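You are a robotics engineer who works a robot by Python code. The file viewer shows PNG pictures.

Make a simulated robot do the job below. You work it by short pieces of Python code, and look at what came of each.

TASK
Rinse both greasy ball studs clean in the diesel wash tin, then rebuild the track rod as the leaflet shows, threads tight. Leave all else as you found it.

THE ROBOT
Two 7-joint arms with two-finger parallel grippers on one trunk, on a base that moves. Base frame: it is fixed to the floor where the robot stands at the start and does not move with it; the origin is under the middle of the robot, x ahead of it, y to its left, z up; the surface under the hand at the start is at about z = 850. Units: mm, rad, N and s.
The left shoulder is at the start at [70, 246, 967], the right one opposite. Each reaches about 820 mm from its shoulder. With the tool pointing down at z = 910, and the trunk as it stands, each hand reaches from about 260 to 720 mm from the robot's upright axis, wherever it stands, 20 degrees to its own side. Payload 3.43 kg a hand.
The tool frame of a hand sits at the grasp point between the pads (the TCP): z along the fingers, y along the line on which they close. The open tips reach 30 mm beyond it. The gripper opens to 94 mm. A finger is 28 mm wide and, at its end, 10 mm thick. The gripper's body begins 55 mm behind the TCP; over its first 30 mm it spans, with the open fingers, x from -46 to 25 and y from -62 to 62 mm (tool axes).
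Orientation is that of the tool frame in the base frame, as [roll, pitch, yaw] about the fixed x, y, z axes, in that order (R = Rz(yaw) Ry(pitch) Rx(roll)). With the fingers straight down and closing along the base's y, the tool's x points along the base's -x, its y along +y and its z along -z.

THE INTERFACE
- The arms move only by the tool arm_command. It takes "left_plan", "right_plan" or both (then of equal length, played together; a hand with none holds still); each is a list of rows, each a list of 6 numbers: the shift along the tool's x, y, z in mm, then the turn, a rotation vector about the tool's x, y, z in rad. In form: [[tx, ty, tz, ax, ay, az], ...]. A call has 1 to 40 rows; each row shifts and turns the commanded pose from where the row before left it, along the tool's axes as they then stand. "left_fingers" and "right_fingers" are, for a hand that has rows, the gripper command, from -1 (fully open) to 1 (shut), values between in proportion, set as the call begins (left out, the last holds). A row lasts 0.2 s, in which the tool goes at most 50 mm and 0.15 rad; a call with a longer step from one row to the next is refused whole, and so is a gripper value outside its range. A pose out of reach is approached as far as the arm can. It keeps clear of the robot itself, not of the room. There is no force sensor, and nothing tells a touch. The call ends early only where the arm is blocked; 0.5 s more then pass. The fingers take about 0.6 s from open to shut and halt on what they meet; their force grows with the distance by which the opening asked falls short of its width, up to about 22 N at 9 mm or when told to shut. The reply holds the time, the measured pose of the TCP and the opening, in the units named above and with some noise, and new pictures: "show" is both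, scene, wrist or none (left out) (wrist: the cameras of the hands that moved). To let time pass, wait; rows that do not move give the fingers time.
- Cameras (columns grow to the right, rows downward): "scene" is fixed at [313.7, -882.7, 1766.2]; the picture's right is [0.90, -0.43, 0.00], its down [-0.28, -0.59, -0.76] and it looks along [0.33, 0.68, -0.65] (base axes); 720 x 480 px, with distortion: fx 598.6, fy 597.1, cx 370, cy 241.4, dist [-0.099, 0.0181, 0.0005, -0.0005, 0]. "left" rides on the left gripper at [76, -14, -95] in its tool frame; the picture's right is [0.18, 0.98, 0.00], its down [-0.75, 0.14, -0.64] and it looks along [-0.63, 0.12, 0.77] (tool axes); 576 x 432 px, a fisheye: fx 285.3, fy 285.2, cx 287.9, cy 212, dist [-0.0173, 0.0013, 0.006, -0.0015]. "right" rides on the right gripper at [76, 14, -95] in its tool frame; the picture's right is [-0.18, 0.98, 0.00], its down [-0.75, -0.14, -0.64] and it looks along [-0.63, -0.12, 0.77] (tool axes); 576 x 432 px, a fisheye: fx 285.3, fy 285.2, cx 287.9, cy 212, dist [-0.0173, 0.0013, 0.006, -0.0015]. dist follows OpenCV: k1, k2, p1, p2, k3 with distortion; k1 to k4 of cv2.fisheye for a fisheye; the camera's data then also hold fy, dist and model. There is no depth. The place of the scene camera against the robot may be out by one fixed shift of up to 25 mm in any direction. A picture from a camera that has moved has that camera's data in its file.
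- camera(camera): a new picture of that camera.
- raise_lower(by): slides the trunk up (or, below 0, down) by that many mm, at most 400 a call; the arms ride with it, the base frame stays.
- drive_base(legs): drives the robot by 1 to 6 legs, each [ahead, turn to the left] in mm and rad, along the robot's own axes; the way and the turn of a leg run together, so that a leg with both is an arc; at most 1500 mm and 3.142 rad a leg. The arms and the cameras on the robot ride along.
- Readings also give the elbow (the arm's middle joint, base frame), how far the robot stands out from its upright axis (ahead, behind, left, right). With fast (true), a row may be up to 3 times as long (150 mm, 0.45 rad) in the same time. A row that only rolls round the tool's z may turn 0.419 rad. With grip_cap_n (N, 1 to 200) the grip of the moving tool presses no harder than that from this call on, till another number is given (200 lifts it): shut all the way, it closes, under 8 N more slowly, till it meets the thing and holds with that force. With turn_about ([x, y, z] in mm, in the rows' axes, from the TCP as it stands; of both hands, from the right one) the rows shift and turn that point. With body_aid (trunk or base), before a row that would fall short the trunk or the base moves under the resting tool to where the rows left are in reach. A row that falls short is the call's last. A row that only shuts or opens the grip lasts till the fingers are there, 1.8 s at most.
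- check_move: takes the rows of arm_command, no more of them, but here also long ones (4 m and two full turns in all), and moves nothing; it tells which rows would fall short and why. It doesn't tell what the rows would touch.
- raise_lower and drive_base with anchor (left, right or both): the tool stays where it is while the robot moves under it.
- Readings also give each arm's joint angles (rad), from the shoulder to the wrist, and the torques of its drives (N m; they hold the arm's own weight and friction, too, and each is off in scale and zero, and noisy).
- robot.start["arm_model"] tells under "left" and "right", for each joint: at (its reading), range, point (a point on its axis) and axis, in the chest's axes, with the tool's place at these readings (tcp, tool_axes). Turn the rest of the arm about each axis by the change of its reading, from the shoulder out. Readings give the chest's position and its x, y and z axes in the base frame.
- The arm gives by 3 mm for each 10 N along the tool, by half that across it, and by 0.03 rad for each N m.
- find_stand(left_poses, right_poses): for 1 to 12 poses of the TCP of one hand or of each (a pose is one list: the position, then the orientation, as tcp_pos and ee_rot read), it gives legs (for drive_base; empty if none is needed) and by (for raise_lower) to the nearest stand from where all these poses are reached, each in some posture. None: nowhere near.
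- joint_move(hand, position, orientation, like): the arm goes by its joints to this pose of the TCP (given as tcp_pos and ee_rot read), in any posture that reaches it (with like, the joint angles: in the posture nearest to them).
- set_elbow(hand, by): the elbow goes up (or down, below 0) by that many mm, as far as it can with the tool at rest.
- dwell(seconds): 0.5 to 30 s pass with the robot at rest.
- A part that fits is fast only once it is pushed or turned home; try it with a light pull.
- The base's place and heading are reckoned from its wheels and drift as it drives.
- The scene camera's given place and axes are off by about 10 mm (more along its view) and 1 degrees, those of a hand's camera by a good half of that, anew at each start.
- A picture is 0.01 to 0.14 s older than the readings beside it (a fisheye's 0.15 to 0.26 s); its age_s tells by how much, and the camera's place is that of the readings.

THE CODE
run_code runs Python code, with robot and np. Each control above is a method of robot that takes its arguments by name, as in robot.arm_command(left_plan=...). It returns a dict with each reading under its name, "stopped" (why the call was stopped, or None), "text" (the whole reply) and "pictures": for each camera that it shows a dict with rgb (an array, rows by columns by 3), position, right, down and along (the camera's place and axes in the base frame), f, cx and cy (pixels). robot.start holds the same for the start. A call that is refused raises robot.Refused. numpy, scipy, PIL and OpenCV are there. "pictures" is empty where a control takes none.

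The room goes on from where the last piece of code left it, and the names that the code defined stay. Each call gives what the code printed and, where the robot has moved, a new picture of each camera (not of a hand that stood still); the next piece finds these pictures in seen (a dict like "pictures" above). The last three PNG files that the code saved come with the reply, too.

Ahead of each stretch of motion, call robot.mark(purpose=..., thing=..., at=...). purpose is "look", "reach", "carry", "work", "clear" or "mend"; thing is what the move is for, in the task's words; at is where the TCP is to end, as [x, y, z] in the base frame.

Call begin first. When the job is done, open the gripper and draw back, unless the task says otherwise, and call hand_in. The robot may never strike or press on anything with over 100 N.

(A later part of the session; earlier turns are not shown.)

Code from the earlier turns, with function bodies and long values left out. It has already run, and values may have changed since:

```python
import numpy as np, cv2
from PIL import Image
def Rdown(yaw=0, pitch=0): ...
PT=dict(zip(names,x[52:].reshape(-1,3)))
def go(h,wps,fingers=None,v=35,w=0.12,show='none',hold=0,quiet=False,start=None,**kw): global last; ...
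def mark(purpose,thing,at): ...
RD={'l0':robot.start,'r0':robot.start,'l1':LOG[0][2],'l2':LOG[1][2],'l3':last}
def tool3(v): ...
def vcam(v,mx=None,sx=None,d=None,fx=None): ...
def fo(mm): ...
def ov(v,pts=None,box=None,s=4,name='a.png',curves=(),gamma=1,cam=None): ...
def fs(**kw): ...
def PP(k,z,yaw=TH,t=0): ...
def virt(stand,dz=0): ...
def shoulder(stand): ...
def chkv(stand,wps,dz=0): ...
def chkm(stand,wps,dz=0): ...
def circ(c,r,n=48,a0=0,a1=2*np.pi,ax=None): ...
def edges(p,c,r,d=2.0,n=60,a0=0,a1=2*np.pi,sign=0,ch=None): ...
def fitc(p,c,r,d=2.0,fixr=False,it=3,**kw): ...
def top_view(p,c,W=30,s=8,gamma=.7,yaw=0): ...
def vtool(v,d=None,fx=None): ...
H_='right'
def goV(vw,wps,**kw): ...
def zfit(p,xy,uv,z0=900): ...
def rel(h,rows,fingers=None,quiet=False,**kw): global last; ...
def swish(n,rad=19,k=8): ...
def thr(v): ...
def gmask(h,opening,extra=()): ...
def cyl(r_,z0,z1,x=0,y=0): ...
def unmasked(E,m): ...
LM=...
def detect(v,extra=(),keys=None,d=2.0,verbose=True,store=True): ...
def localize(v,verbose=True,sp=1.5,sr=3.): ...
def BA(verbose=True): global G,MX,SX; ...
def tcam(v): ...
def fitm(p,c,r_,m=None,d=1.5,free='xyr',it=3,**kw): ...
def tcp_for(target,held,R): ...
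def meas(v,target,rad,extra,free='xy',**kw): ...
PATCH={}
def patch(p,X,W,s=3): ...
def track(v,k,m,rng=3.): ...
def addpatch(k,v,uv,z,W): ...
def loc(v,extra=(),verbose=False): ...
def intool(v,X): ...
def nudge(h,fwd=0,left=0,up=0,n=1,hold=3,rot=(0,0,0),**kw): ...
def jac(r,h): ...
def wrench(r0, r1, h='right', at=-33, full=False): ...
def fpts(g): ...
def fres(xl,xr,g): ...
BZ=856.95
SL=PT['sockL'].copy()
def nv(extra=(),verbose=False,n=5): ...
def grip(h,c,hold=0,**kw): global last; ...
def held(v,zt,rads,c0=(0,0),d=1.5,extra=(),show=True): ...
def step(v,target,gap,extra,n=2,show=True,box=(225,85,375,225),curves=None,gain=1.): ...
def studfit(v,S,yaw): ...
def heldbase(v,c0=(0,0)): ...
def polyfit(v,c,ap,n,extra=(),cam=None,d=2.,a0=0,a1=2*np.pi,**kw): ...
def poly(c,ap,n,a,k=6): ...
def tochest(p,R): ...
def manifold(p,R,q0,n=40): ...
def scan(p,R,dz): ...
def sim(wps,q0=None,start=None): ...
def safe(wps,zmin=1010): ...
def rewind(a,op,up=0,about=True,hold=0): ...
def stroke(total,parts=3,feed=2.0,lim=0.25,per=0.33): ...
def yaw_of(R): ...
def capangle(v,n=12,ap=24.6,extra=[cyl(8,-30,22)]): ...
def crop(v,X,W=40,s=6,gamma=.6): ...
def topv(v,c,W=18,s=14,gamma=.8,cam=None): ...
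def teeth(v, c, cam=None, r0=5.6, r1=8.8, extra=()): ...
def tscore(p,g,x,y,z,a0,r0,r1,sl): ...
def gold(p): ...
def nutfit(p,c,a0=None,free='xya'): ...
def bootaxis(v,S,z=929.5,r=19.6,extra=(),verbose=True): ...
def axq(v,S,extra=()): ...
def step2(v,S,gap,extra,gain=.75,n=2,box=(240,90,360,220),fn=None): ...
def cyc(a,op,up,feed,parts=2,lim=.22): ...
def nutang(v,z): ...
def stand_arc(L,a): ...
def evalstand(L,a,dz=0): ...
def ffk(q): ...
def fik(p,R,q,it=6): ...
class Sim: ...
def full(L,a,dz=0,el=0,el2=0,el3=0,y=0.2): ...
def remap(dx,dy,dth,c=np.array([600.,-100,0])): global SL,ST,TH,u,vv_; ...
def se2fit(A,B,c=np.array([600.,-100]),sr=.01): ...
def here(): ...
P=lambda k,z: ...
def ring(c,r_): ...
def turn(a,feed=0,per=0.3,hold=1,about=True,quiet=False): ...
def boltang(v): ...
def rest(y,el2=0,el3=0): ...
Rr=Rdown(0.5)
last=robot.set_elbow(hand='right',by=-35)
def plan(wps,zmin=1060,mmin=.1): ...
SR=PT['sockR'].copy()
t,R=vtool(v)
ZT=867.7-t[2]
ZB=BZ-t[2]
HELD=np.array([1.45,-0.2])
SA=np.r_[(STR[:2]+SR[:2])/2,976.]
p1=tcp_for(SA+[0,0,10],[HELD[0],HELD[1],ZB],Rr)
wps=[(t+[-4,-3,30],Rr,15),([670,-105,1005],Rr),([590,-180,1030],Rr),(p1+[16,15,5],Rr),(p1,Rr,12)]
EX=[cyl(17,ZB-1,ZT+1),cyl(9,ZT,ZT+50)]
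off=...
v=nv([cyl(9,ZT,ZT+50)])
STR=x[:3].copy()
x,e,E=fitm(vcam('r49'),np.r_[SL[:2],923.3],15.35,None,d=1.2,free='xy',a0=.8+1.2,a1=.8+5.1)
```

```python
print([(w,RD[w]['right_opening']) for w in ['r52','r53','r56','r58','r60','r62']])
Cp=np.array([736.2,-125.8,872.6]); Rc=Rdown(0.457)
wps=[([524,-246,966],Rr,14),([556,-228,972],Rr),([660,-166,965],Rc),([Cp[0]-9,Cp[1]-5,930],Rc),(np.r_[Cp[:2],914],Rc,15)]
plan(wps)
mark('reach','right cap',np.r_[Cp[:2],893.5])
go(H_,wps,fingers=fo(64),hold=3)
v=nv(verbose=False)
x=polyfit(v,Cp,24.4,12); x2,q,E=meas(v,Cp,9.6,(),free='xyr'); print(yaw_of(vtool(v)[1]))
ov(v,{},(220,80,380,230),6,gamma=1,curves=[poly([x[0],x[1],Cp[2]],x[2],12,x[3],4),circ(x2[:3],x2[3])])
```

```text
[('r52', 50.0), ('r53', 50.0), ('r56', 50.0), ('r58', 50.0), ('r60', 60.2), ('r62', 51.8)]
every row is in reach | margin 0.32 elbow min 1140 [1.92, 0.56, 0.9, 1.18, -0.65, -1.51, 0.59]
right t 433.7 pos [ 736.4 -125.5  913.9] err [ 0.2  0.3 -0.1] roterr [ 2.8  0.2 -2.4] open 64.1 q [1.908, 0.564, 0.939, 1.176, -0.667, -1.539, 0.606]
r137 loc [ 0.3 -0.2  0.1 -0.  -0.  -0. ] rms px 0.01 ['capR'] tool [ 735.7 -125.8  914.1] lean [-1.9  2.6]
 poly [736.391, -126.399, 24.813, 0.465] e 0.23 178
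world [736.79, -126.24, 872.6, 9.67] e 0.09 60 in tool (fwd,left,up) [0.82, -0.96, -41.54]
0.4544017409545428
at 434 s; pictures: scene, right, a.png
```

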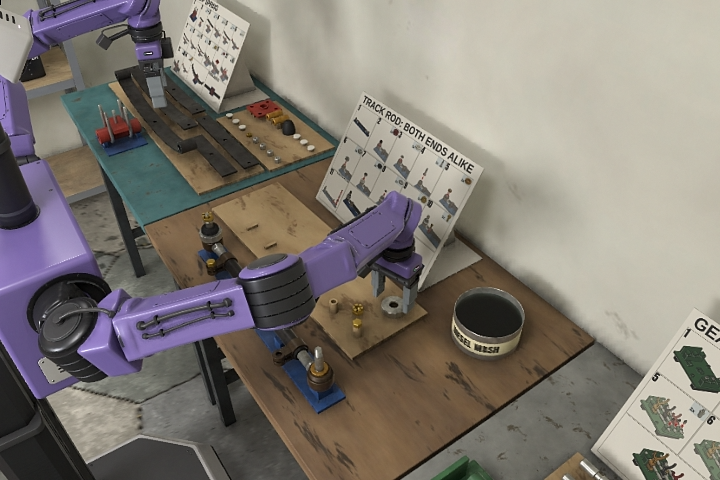

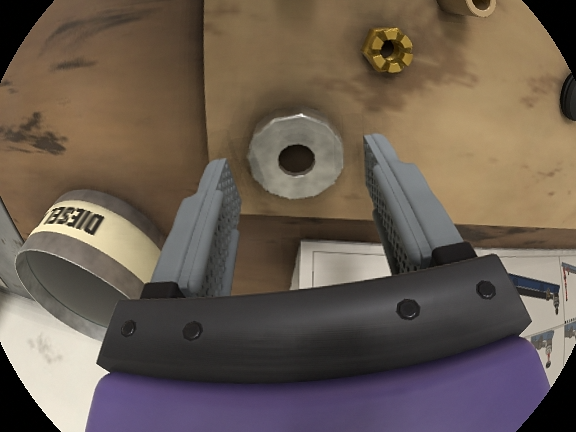

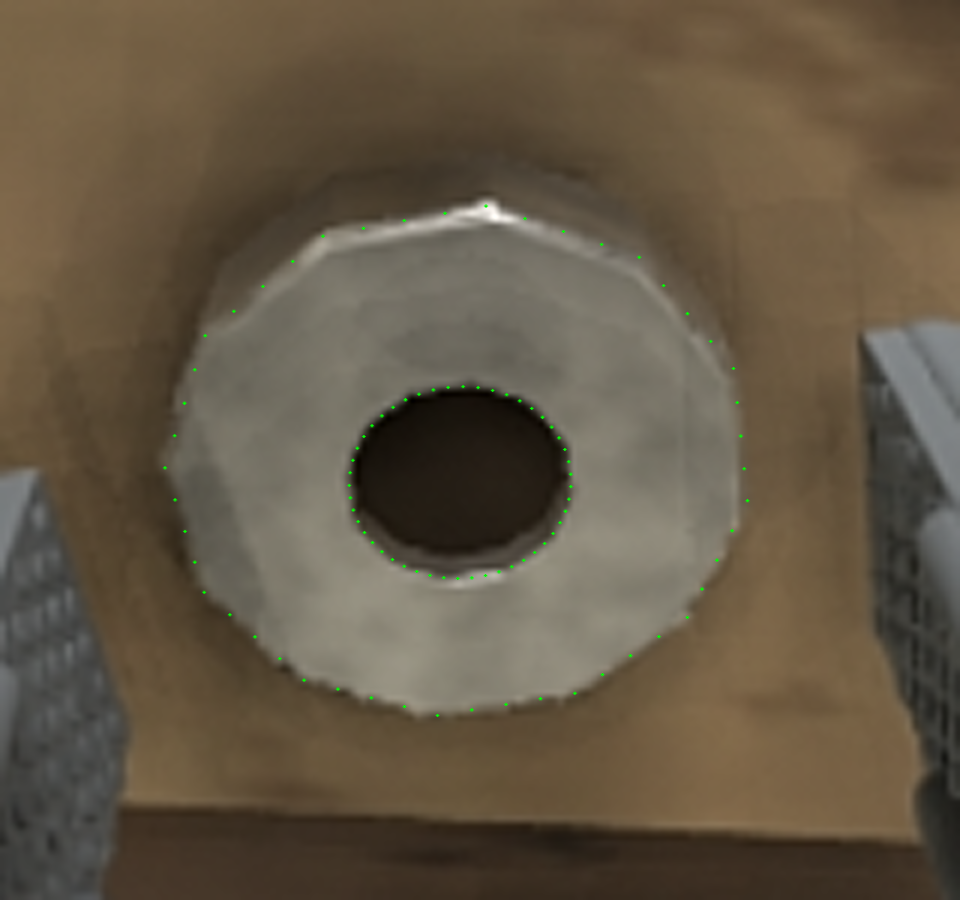

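```python
t,R=vtool(v); c=np.array([736.6,-126.3]); tgt=np.r_[t[:2]+.85*(c-t[:2]),893.6]
goV(v,[(tgt,Rdown(.462),10)],fingers=fo(60),hold=2)
grip(H_,1,hold=2)
vC=v
v=nv([cyl(27,-38,-19)]); del LM['capR']; t,R=vtool(v); print(t)
ZT=872.6-t[2]; ZB=BZ-t[2]
HELD=held(v,ZT,[9.68]); x=polyfit(v,np.r_[HELD,ZT],24.6,12,cam=tcam(v)); print(HELD,ZT,ZB)
print('left cap:',872.6-vtool('r52')[0][2]); held('r52',872.6-vtool('r52')[0][2],[9.68]); polyfit('r52',np.r_[0,0,872.6-vtool('r52')[0][2]],24.6,12,cam=tcam('r52'))
for w in ['r56','r57','r58','r59','r64']: print(w,intool(w,SL),RD[w]['right_joint angles'][6])
for yw in (4.2,4.4,4.6):
    s=Sim(here(),0,last['right_joint angles']); s.to(t+[-6,-4,35],.5); s.to([680,-160,1010],1.2); s.to([600,-205,1035],2.6); s.to(np.r_[SR[:2],1024],yw); s.to(np.r_[SR[:2],953]); q0=s.q.copy(); s.to(s.p,yw-5.6); print(yw,q0.round(2).tolist(),s.q.round(2).tolist(),s.rep())
```

```text
right t 434.8 pos [ 736.5 -125.6  895.1] err [0.  0.6 1.5] roterr [2.8 4.7 0.6] open 60.2 q [1.876, 0.557, 0.929, 1.169, -0.689, -1.494, 0.579]
open 50.2 [736.6, -125.6, 895.1] None
[ 736.4 -125.9  894.8]
 held [0.36, -0.11, -22.18, 9.68] e 0.12 60
 poly [-0.125, -0.24, 24.931, 0.52] e 0.17 120
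[ 0.4 -0.1] -22.18453502253942 -37.8345350225394
left cap: -20.677548550126744
 held [1.01, 0.09, -20.68, 10.02] e 0.09 60
 poly [0.11, -0.725, 24.529, 0.512] e 0.17 129
r56 [  0.7  -0.5 -33.8] -2.819
r57 [  1.2   0.  -33.8] 0.101
r58 [  0.6  -0.  -34.1] 1.566
r59 [  0.8  -0.6 -33.1] 2.772
r64 [  1.   -0.1 -26.6] 1.309
4.2 [1.85, 1.52, 1.38, 2.19, -0.85, -1.99, -2.71] [1.96, 1.51, 1.26, 2.19, -0.85, -1.99, 2.88] {'': (np.float64(0.32), 4, 1122)}
4.4 [1.82, 1.52, 1.4, 2.19, -0.85, -2.0, -2.91] [1.94, 1.51, 1.28, 2.19, -0.85, -1.99, 2.68] {'': (np.float64(0.32), 4, 1122)}
4.6 [1.8, 1.52, 1.43, 2.19, -0.85, -2.0, -3.11] [1.91, 1.51, 1.31, 2.19, -0.85, -1.99, 2.49] {'': (np.float64(0.32), 4, 1121)}
at 436 s; pictures: scene, right
```

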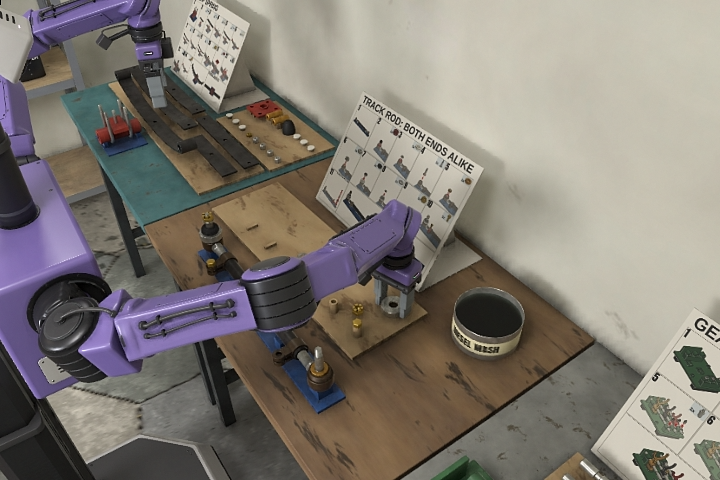

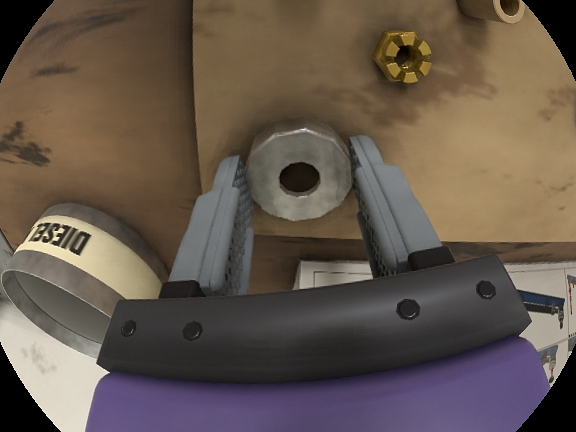

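```python
HELD=np.array([0.25,-0.15]); SA=np.r_[523.5,-246.5,976.]
YW=4.2; Rw=Rdown(YW); p1=tcp_for(SA+[0,0,12],[HELD[0],HELD[1],ZB],Rw)
wps=[(t+[-6,-4,35],Rdown(.5),18),([680,-160,1010],Rdown(1.2)),([600,-205,1036],Rdown(2.6)),(p1+[12,7,6],Rdown(3.92)),(p1,Rw)]
plan(wps)
mark('carry','right cap',np.r_[p1[:2],955])
goV(v,wps,hold=3,w=.145); print(last['right_elbow'])
EX=[cyl(26.5,ZB-1,ZT+1)]
v=nv(EX,True); held(v,ZT,[9.68],c0=HELD); print(intool(v,SA))
ov(v,{k:PT[k] for k in PATCH},None,2.2,gamma=.8,curves=[circ(SR,19.3),circ(SA,4.55),circ(PT['clampR'],11.7)])
```

```text
every row is in reach | margin 0.38 elbow min 1135 [1.98, 1.47, 1.46, 2.14, -0.56, -2.25, -2.55]
right t 442.3 pos [ 524.9 -245.6 1026.4] err [1.1 0.8 0.6] roterr [-0.9 -3.6  3.6] open 50.2 q [2.03, 1.47, 1.398, 2.143, -0.581, -2.234, -2.559]
[286.3, -469.9, 1137.1]
clampR d [ 0. -0.] r [5.8, 11.66] e 0.20 110 
kR1 ncc 0.06 None
kR4 ncc 0.96 [-0.  0.]
kR5 ncc 0.98 [-0.1 -0. ]
kR6 ncc 0.22 None
kR8 ncc 0.99 [ 0.1 -0. ]
r139 loc [-0.3 -0.2  0.   0.   0.2 -0.6] rms px 0.04 ['clampR', 'kR4', 'kR5', 'kR8'] tool [ 524.8 -245.3 1025.9] lean [ 2.7 -0.9]
 held [0.22, -0.56, -22.18, 10.17] e 0.10 60
[  1.7  -0.7 -49.9]
at 442 s; pictures: scene, right, a.png
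```

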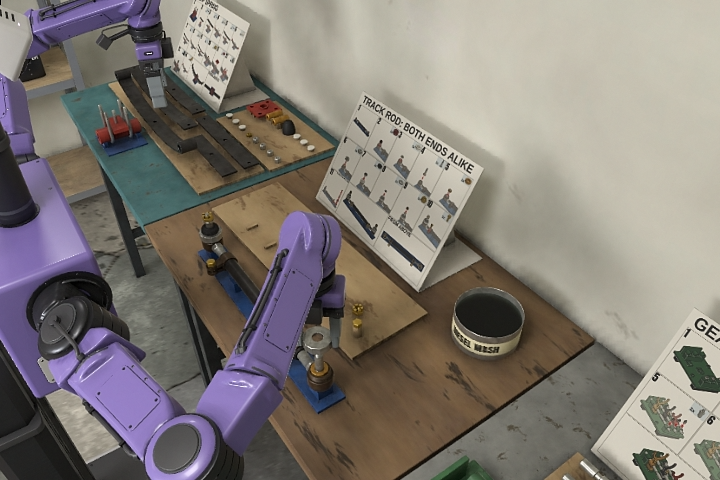

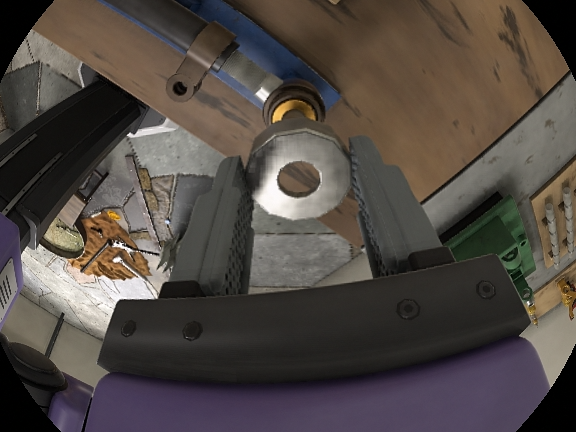

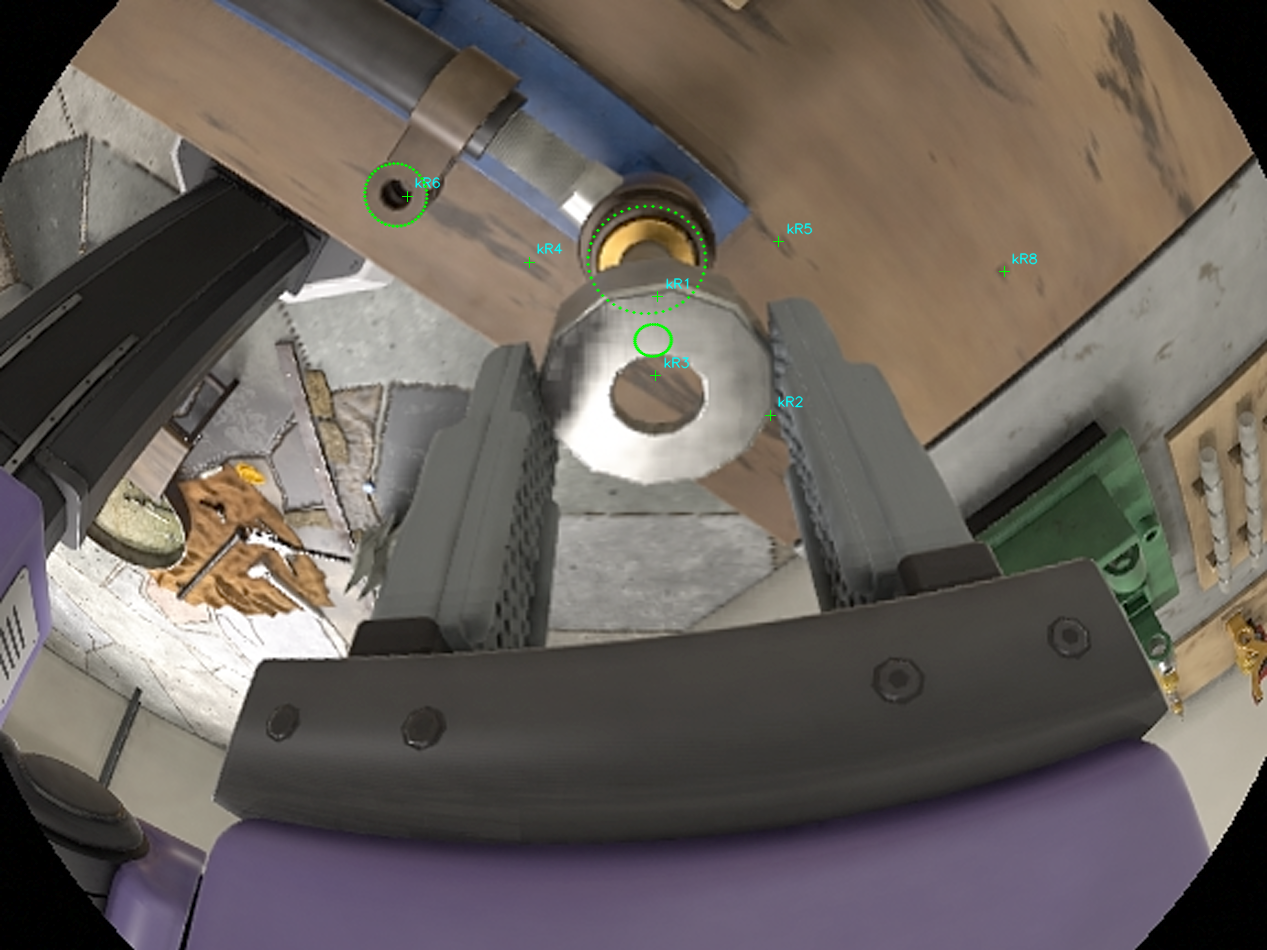

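```python
for k,uv,z,W in [('kR9',(336,96),854.8,8),('kR10',(509,30),848.8,16),('kR11',(497,73),848.8,11),('kR12',(450,34),848.8,14)]: addpatch(k,v,np.array(uv,float),z,W)
EX=[cyl(26.5,ZB-1,ZT+1),cyl(9,ZT,ZT+50)]
v,off,gap,w=step(v,SA,-24,EX,n=3,gain=.8,show=False)
x,e,E=fitm(vcam(v),SA,4.55,None,d=1.5,free='xyr'); print('top',x,e)
if np.linalg.norm(off)<1.5:
    v,off,gap,w=step(v,SR,3,EX,n=3,gain=.6,box=(215,85,385,265),curves=[circ(SA,4.55)])
```

```text
F [-1.9, 2.2, -0.5] M [-0.38, -0.3, -0.01] res [-0.05, -0.09, 0.01, -0.04, 0.01, -0.01, 0.0]
r140 loc [ 0.5 -1.1  0.8  0.5 -1.1 -0.2] rms px 0.06 ['clampR', 'kR4', 'kR8', 'kR9', 'kR11', 'kR12'] tool [ 523.  -246.6  989.2] lean [ 2.5 -1.9]
  offset fwd,left [-0.56, 0.51] gap -24.7
top [ 523.4 -246.5  976.     4.7] 0.10964903477304411
F [-2.7, 1.7, 1.8] M [-0.49, -0.71, -0.02] res [0.71, -0.19, -0.33, -0.07, 0.02, -0.01, 0.0]
r141 loc [ 0.1  0.3  0.4  0.1 -1.3 -0. ] rms px 0.05 ['clampR', 'kR8', 'kR9', 'kR11', 'kR12'] tool [ 523.3 -247.   960.9] lean [ 2.5 -0.9]
  offset fwd,left [-0.39, -0.14] gap 3.4
at 445 s; pictures: scene, right, a.png
```

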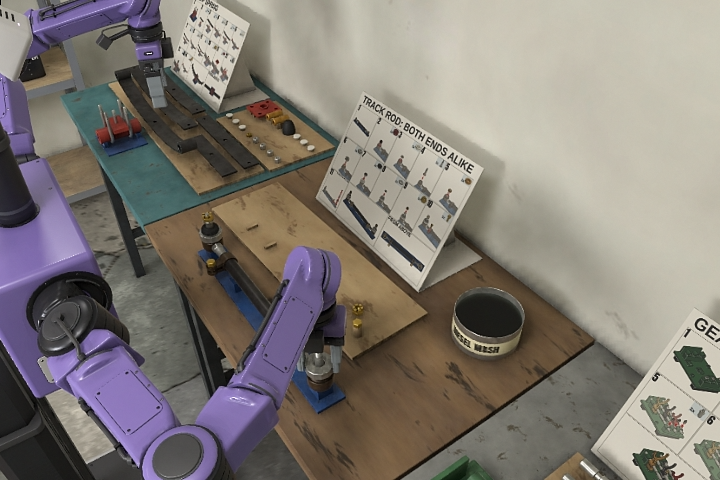

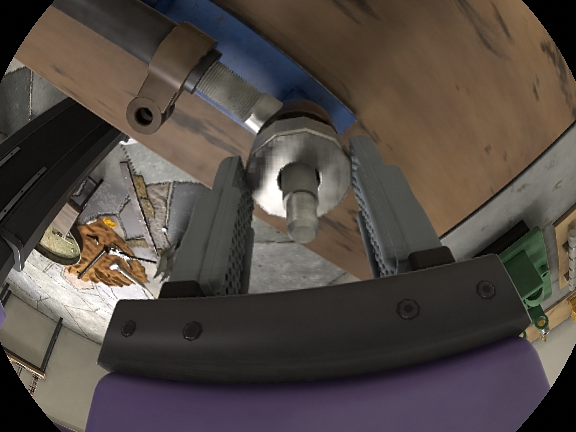

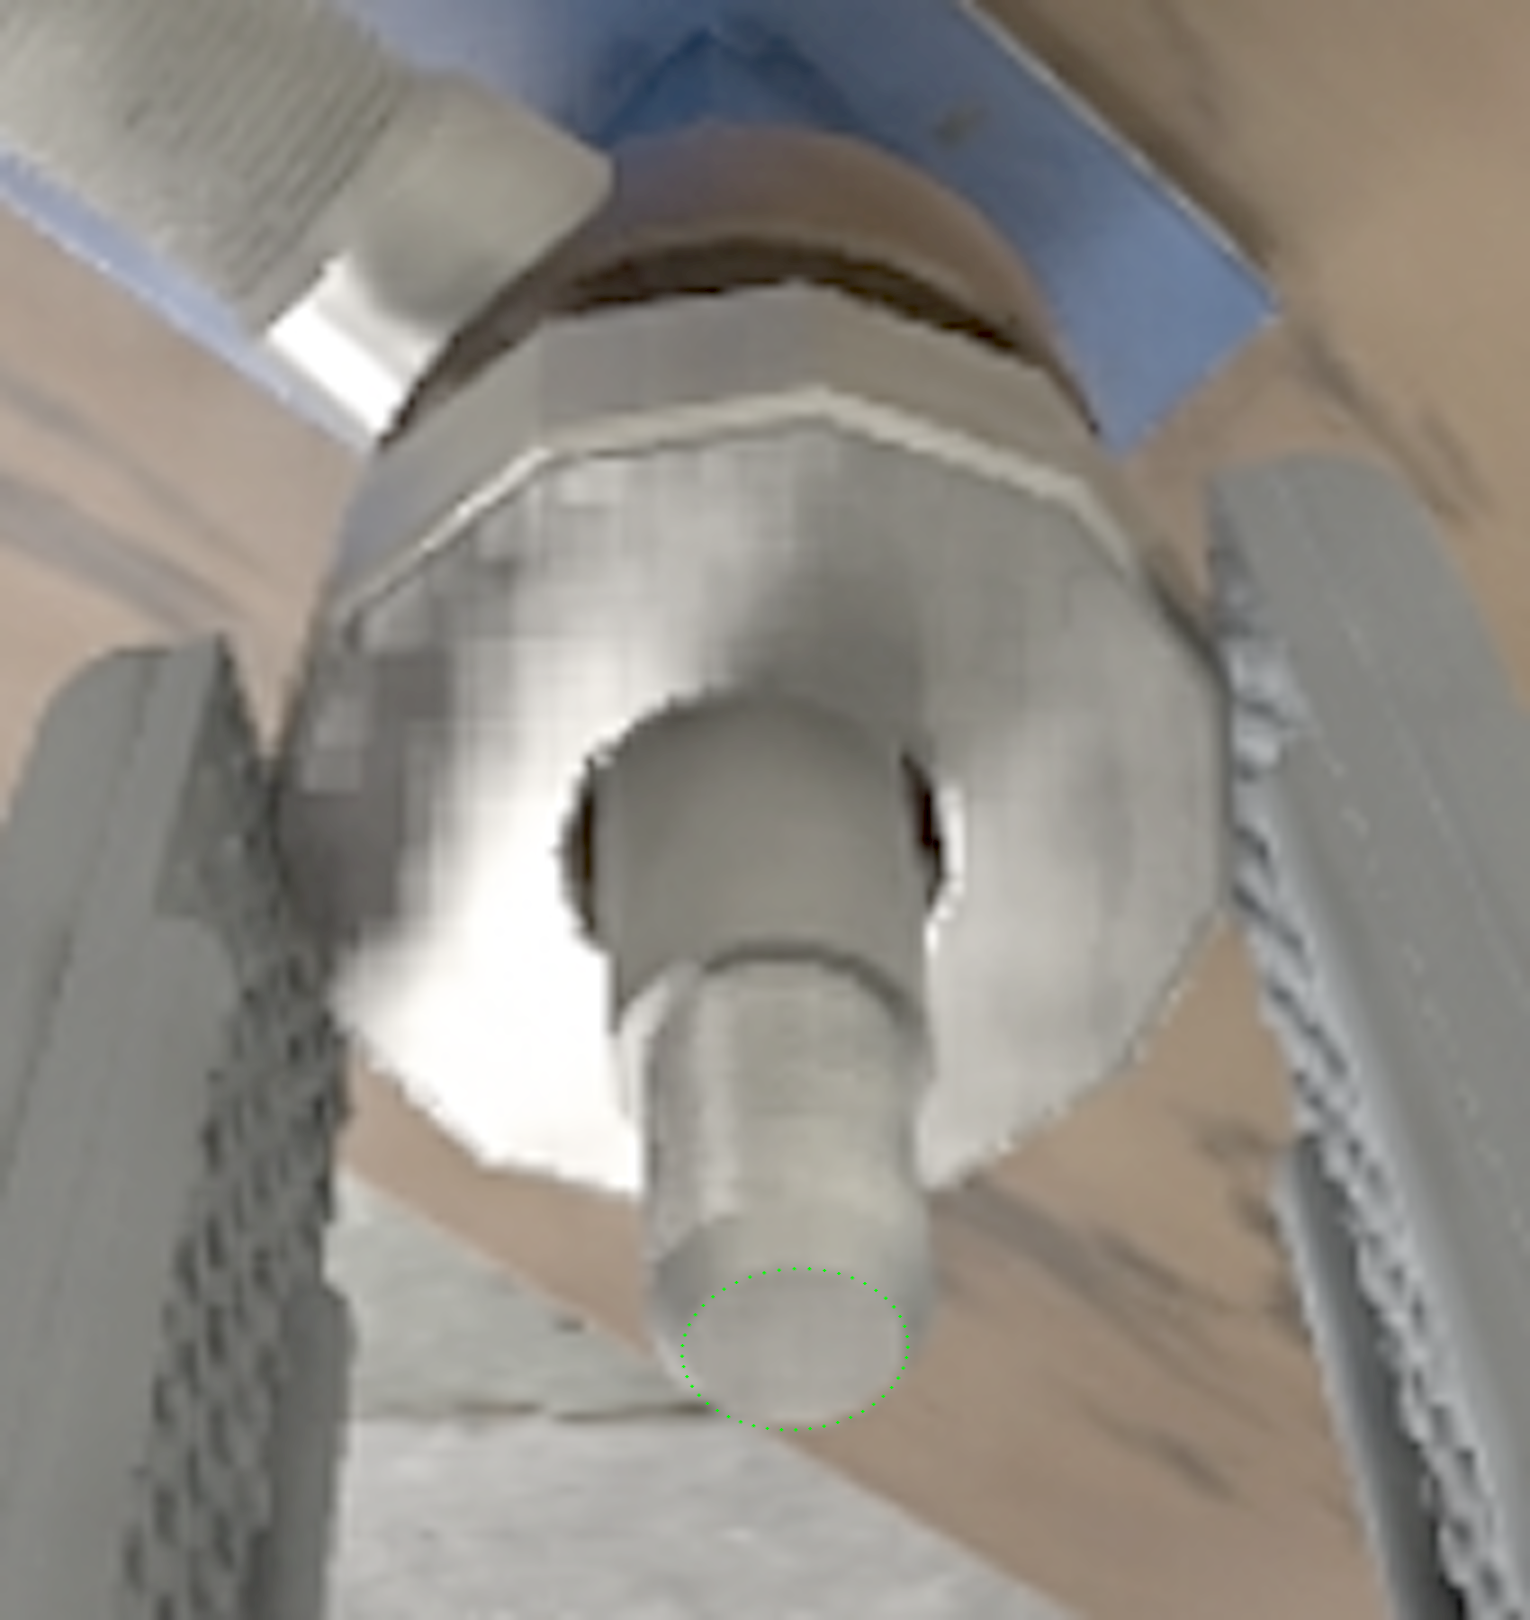

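```python
rfree=last
v,off,gap,w=step(v,SR,-5.0,EX,n=2,gain=.6,box=(215,85,385,265),curves=[circ(SA,4.55)])
print(last['right_joint angles'],last['right_opening']); polyfit(v,np.r_[HELD,ZT],24.6,12,cam=tcam(v),extra=[cyl(9,ZT,ZT+50)])
```

```text
F [3.5, 3.5, 9.2] M [-0.2, 0.27, 0.02] res [0.11, 0.04, -0.05, -0.01, 0.0, 0.0, -0.0]
r142 loc [ 0.1 -0.2  0.7 -0.  -0.6 -0.2] rms px 0.04 ['clampR', 'kR8', 'kR11', 'kR12'] tool [ 523.5 -247.2  956. ] lean [ 3.6 -1.6]
  offset fwd,left [-0.42, -0.43] gap -1.6
[1.922, 1.517, 1.3, 2.194, -0.857, -1.988, -2.714] 50.2
 poly [-0.341, -0.661, 24.1, 0.495] e 0.43 96
at 446 s; pictures: scene, right, a.png
```

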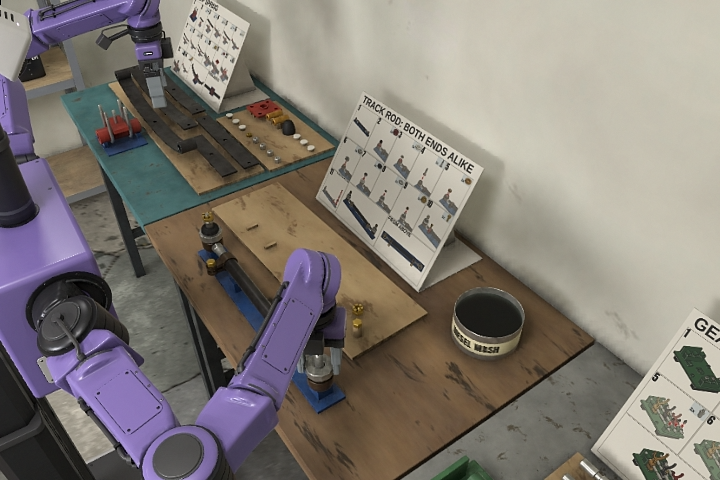

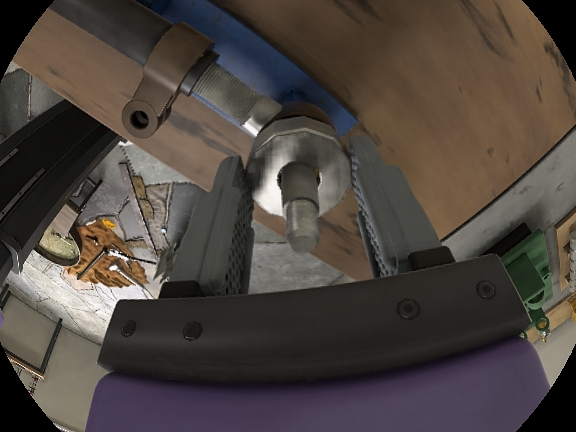

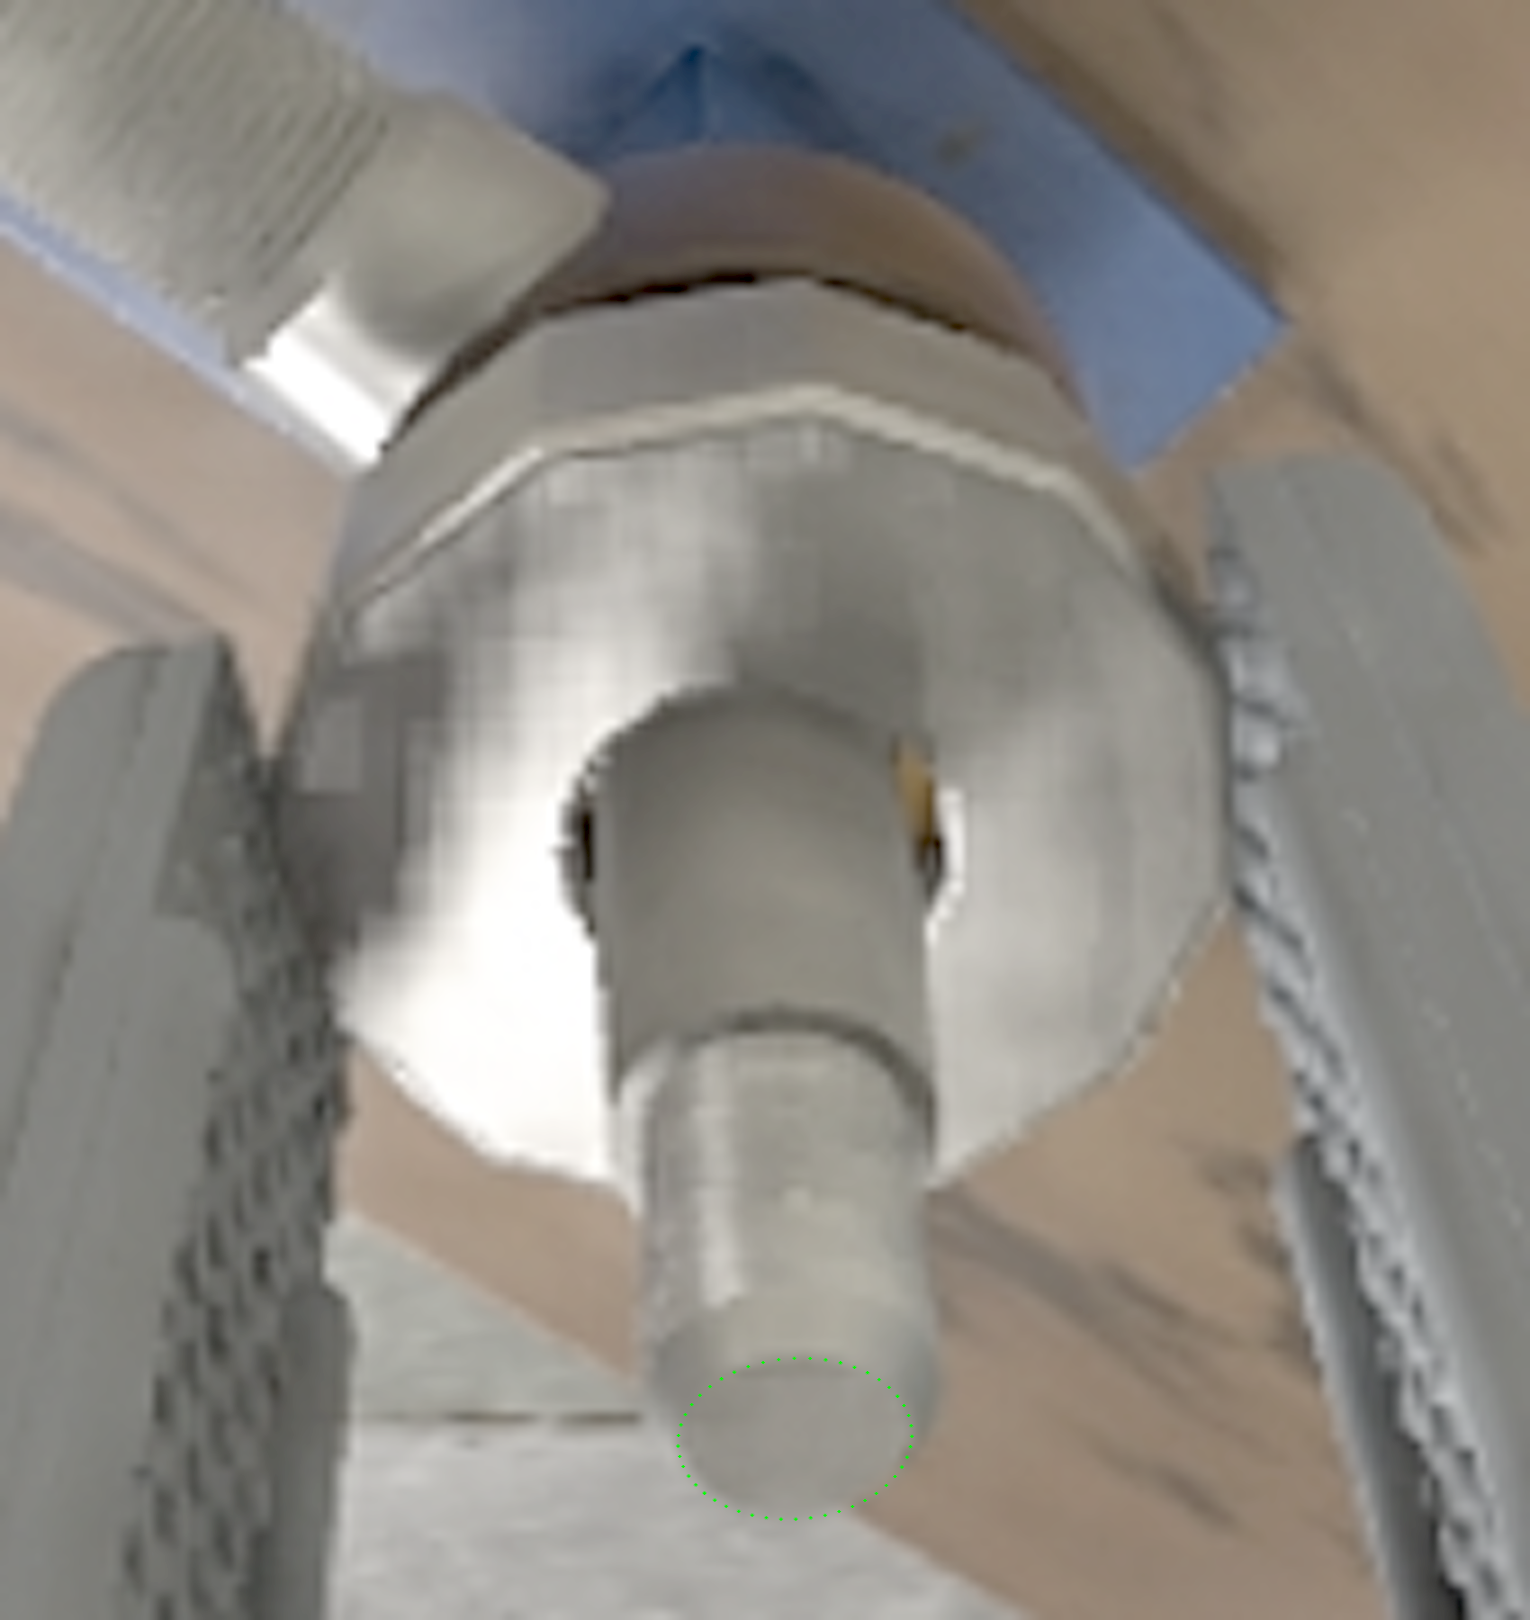

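```python
mark('work','right cap',[523.3,-246.8,949])
HELD=np.array([0.,-0.3])
tight=stroke(5.55,parts=2,feed=0.6,lim=0.25)
v=nv(EX); print(intool(v,SR),tight,last['right_joint angles'],last['right_elbow']); wrench(rfree,last,at=ZB)
ov(v,{},(215,85,385,265),6,gamma=.7)
```

```text
t 448.7 q7 0.06 tau7 0.02 z 955.9 954.4 xy [ 523.5 -247.1] open 50.2
t 451.0 q7 2.82 tau7 0.03 z 953.3 953.6 xy [ 524.7 -247.3] open 50.2
r143 loc [-0.3  0.3  0.5  1.2 -0.9 17.4] rms px 0.05 ['clampR', 'kR4', 'kR10', 'kR11', 'kR12'] tool [ 523.5 -247.   954.2] lean [-0.1 -7.4]
[ -0.5  -0.1 -34.4] False [2.199, 1.503, 1.011, 2.192, -0.86, -1.967, 2.824] [280.8, -475.0, 1129.3]
F [6.9, -6.0, 7.3] M [0.48, 0.64, 0.04] res [-0.39, 0.2, 0.19, 0.02, -0.0, 0.01, -0.0]
at 451 s; pictures: scene, right, a.png
```

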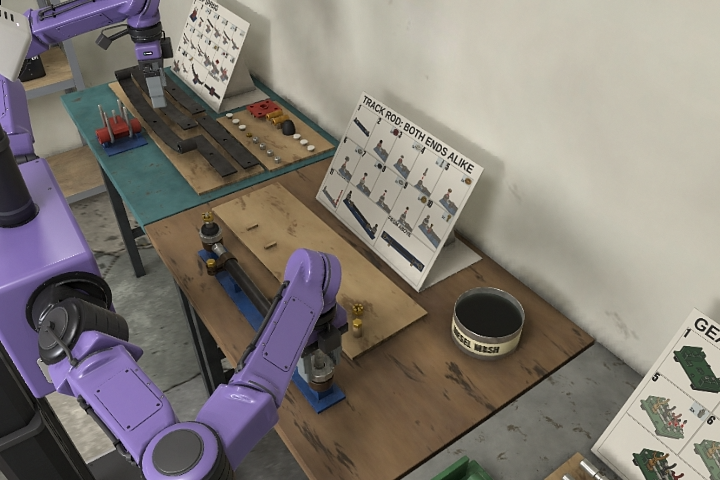

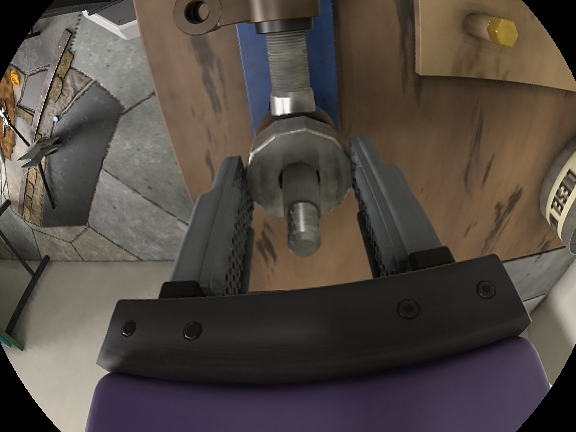

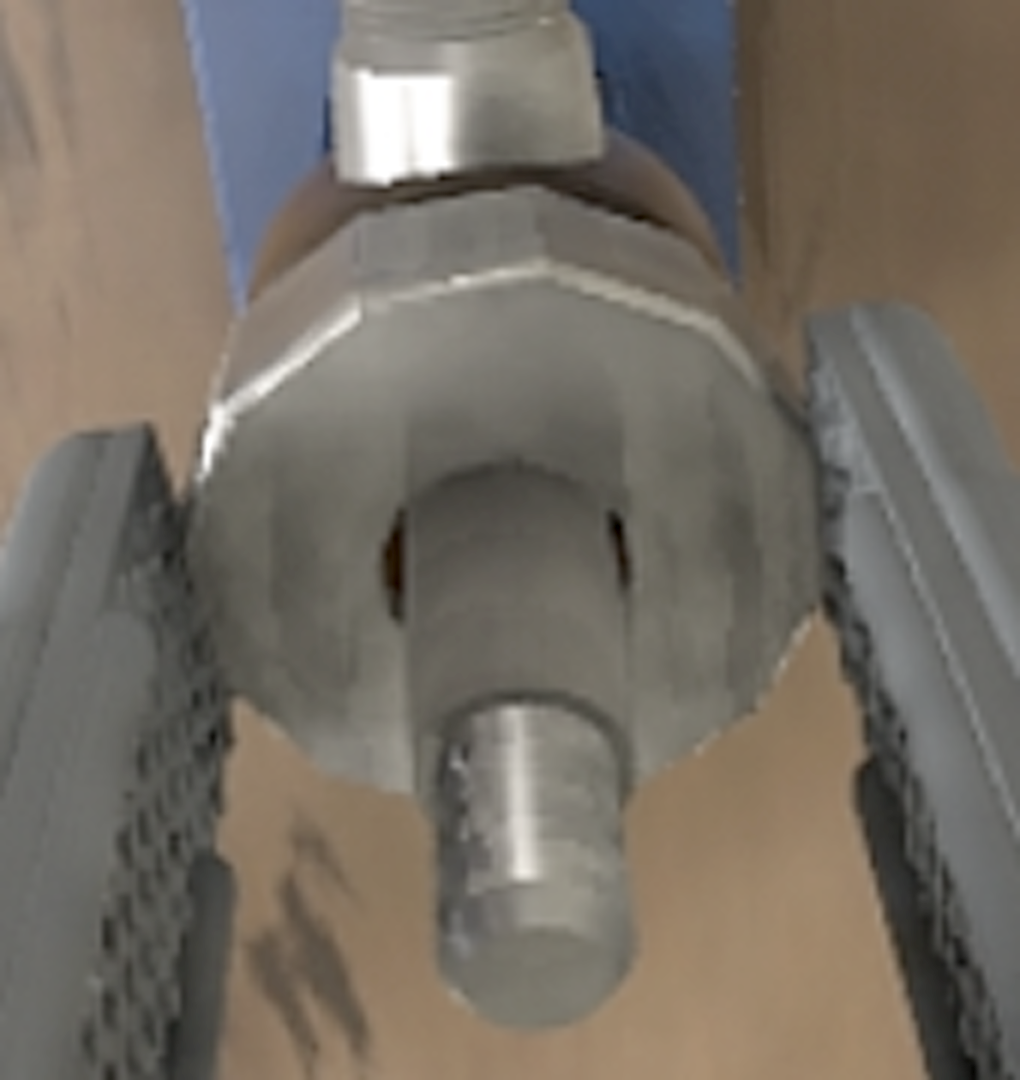

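```python
tight=cyc(5*np.pi/3,62,1.2,1.4,parts=2,lim=.2)
if not tight: tight=cyc(5*np.pi/3,62,0.2,1.5,parts=2,lim=.2)
v=nv(EX); print(intool(v,SR),tight,last['right_joint angles'],last['right_elbow']); wrench(rfree,last,at=ZB)
ov(v,{},(215,85,385,285),5,gamma=.7)
```

```text
rewound q [2.192, 1.51, 1.014, 2.199, -0.871, -1.958, -2.412] elbow [273.7, -474.3, 1131.1] [523.5, -247.6, 952.8] 62.2
open 50.2 [524.0, -247.7, 952.8] None
t 457.6 q7 0.20 tau7 0.04 z 949.4 952.0 xy [ 524.  -248.1] open 50.2
t 459.7 q7 2.80 tau7 0.03 z 950.3 951.4 xy [ 524.2 -247.4] open 50.2
rewound q [2.358, 1.499, 0.843, 2.199, -0.874, -1.937, -2.424] elbow [276.6, -472.9, 1136.2] [523.2, -247.1, 952.4] 62.1
open 49.9 [523.4, -246.2, 952.4] None
t 466.6 q7 0.18 tau7 0.03 z 951.0 951.9 xy [ 524.5 -248.4] open 49.9
t 468.7 q7 2.79 tau7 0.04 z 950.5 950.8 xy [ 522.2 -246.1] open 49.9
r144 loc [ 0.7 -0.  -0.1  1.1 -0.9 19.9] rms px 0.05 ['clampR', 'kR4', 'kR10', 'kR11', 'kR12'] tool [ 523.4 -246.4  950.5] lean [-1.3 -5.1]
[  0.2  -0.2 -30.8] False [2.543, 1.478, 0.642, 2.194, -0.874, -1.904, 2.791] [277.6, -471.7, 1140.0]
F [11.9, -13.1, 5.2] M [2.59, 1.75, 0.04] res [-0.62, 1.2, 0.44, 0.17, -0.04, -0.01, -0.0]
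at 469 s; pictures: scene, right, a.png
```

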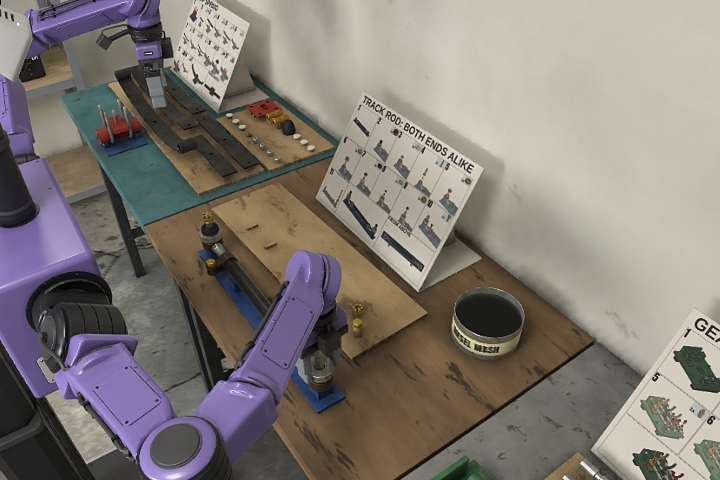

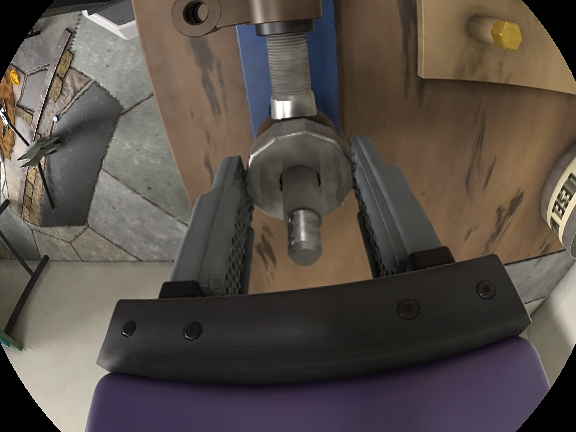

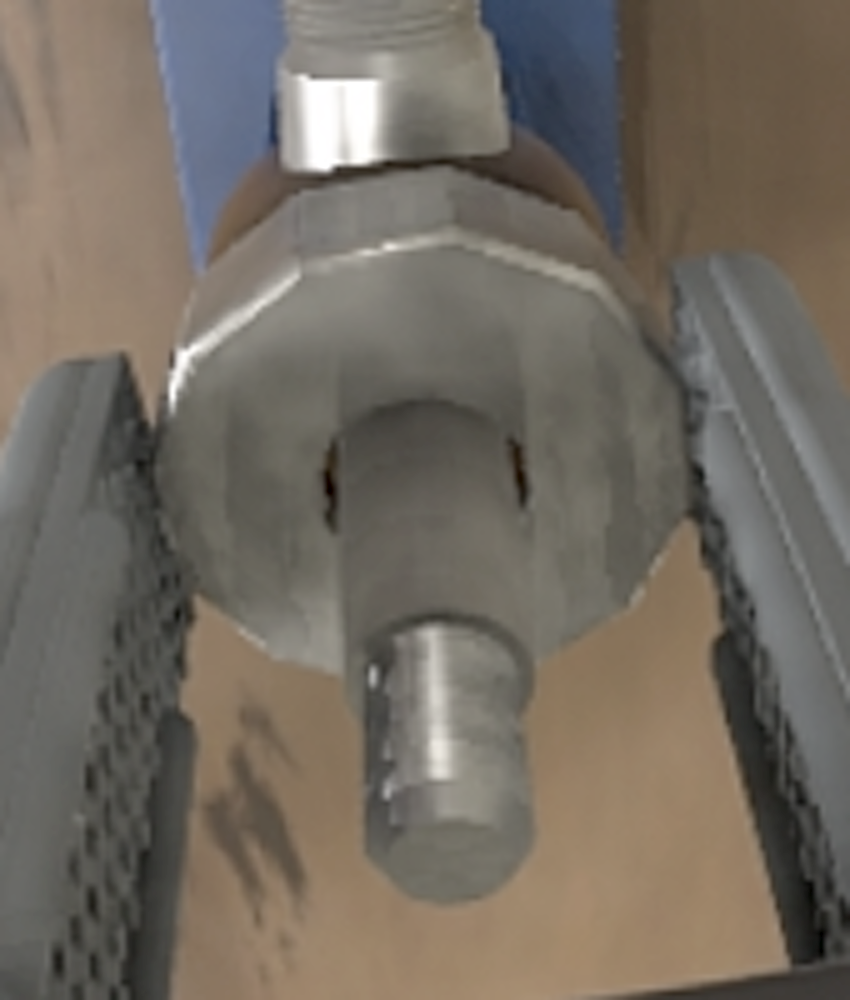

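```python
tight=cyc(5*np.pi/3,62,0.2,1.3,parts=3,lim=.2)
v=nv(EX); print(intool(v,SR),tight,last['right_joint angles'],last['right_elbow'],capangle(v))
ov(v,{},(215,85,385,285),5,gamma=.7)
```

```text
rewound q [2.423, 1.497, 0.773, 2.197, -0.88, -1.923, -2.44] elbow [274.4, -475.4, 1134.9] [522.6, -245.9, 950.9] 62.0
open 50.0 [522.7, -246.2, 950.8] None
t 475.2 q7 -0.70 tau7 0.04 z 950.3 950.2 xy [ 523.9 -247.9] open 50.0
t 476.9 q7 1.05 tau7 0.04 z 949.5 949.6 xy [ 523.5 -247.1] open 50.0
t 478.9 q7 2.79 tau7 -0.01 z 950.0 949.4 xy [ 523.4 -246.5] open 50.0
r145 loc [-0.7  0.3 -0.2  1.3 -0.8  5. ] rms px 0.06 ['clampR', 'kR4', 'kR10', 'kR11', 'kR12'] tool [ 523.4 -246.2  949.4] lean [-1.  -6.2]
 poly [1.587, -0.522, 24.896, 0.001] e 0.28 86
[  0.3  -0.2 -29.7] False [2.583, 1.477, 0.597, 2.196, -0.881, -1.895, 2.791] [275.0, -473.3, 1141.8] 0.22383447908194698
at 479 s; pictures: scene, a.png
```

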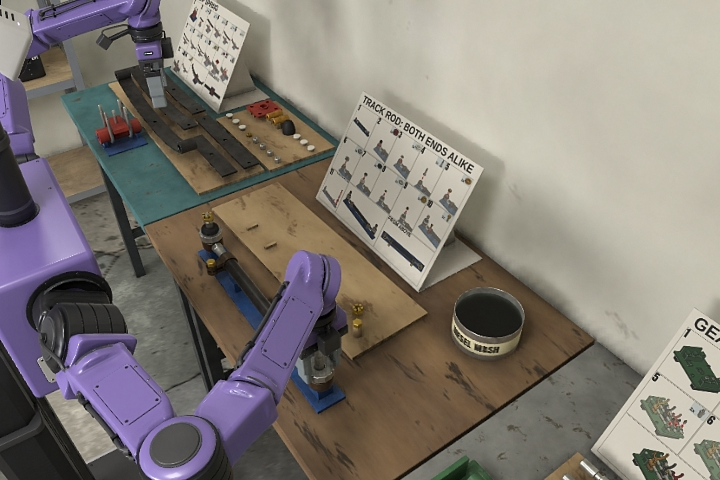

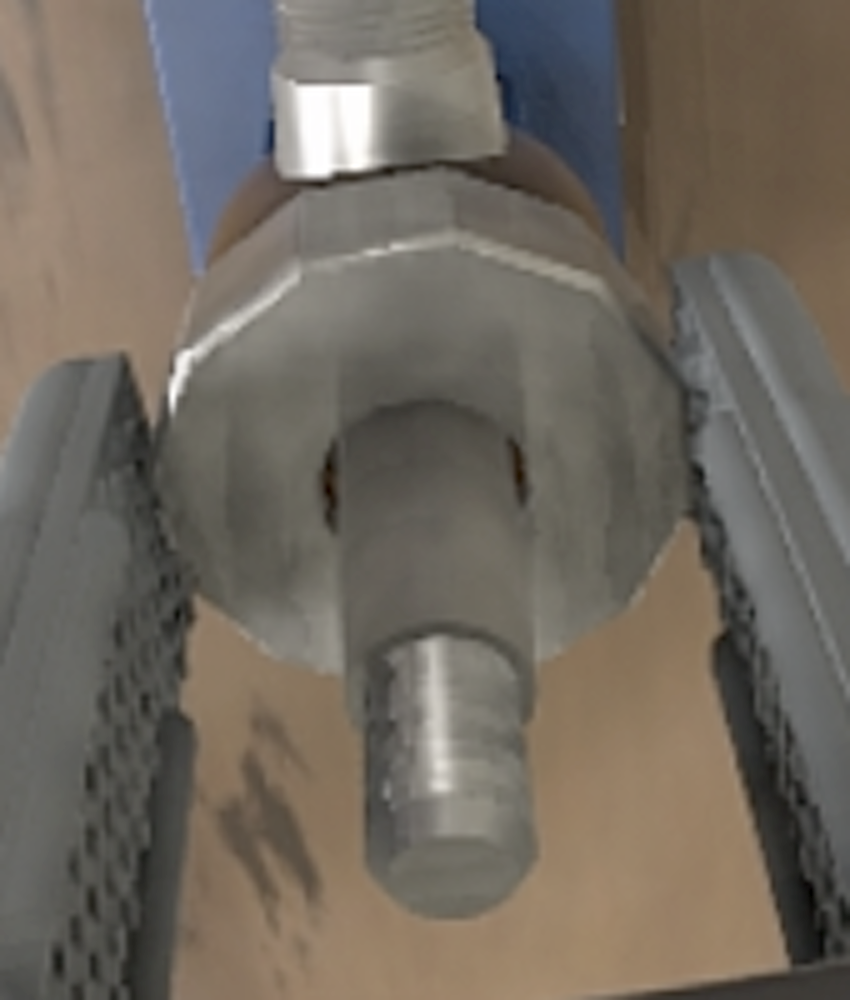

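```python
tight=cyc(5*np.pi/3,62,0.3,1.0,parts=4,lim=.2)
if tight: rel(H_,[[0]*6]*2,quiet=True)
v=nv(EX); print(intool(v,SR),tight,last['right_joint angles'],last['right_elbow'],capangle(v),last['right_joint torques'][6])
ov(v,{},(215,85,385,285),5,gamma=.7)
```

```text
rewound q [2.447, 1.503, 0.744, 2.203, -0.888, -1.92, -2.436] elbow [272.1, -471.8, 1135.9] [523.5, -247.7, 949.5] 62.0
open 50.1 [523.9, -248.0, 949.4] None
t 485.0 q7 -1.13 tau7 0.03 z 949.1 948.9 xy [ 524.  -247.5] open 50.1
t 486.3 q7 0.18 tau7 0.02 z 948.3 948.1 xy [ 522.7 -246.5] open 50.1
t 487.5 q7 1.47 tau7 0.04 z 947.9 947.7 xy [ 522.9 -247. ] open 50.1
t 489.1 q7 2.78 tau7 0.26 z 948.7 947.7 xy [ 522.5 -246.8] open 51.5
r146 loc [ 0.5 -0.1 -0.1  0.4 -1.2  0.3] rms px 0.05 ['clampR', 'kR4', 'kR10', 'kR11', 'kR12'] tool [ 523.2 -246.1  947.7] lean [ 1.8 -2.3]
 poly [1.883, -0.456, 24.954, 0.3] e 0.14 77
[  0.6  -0.2 -28. ] True [2.569, 1.48, 0.611, 2.197, -0.883, -1.892, 2.777] [275.7, -474.3, 1143.4] 0.006568787643866925 0.23
at 490 s; pictures: scene, a.png
```

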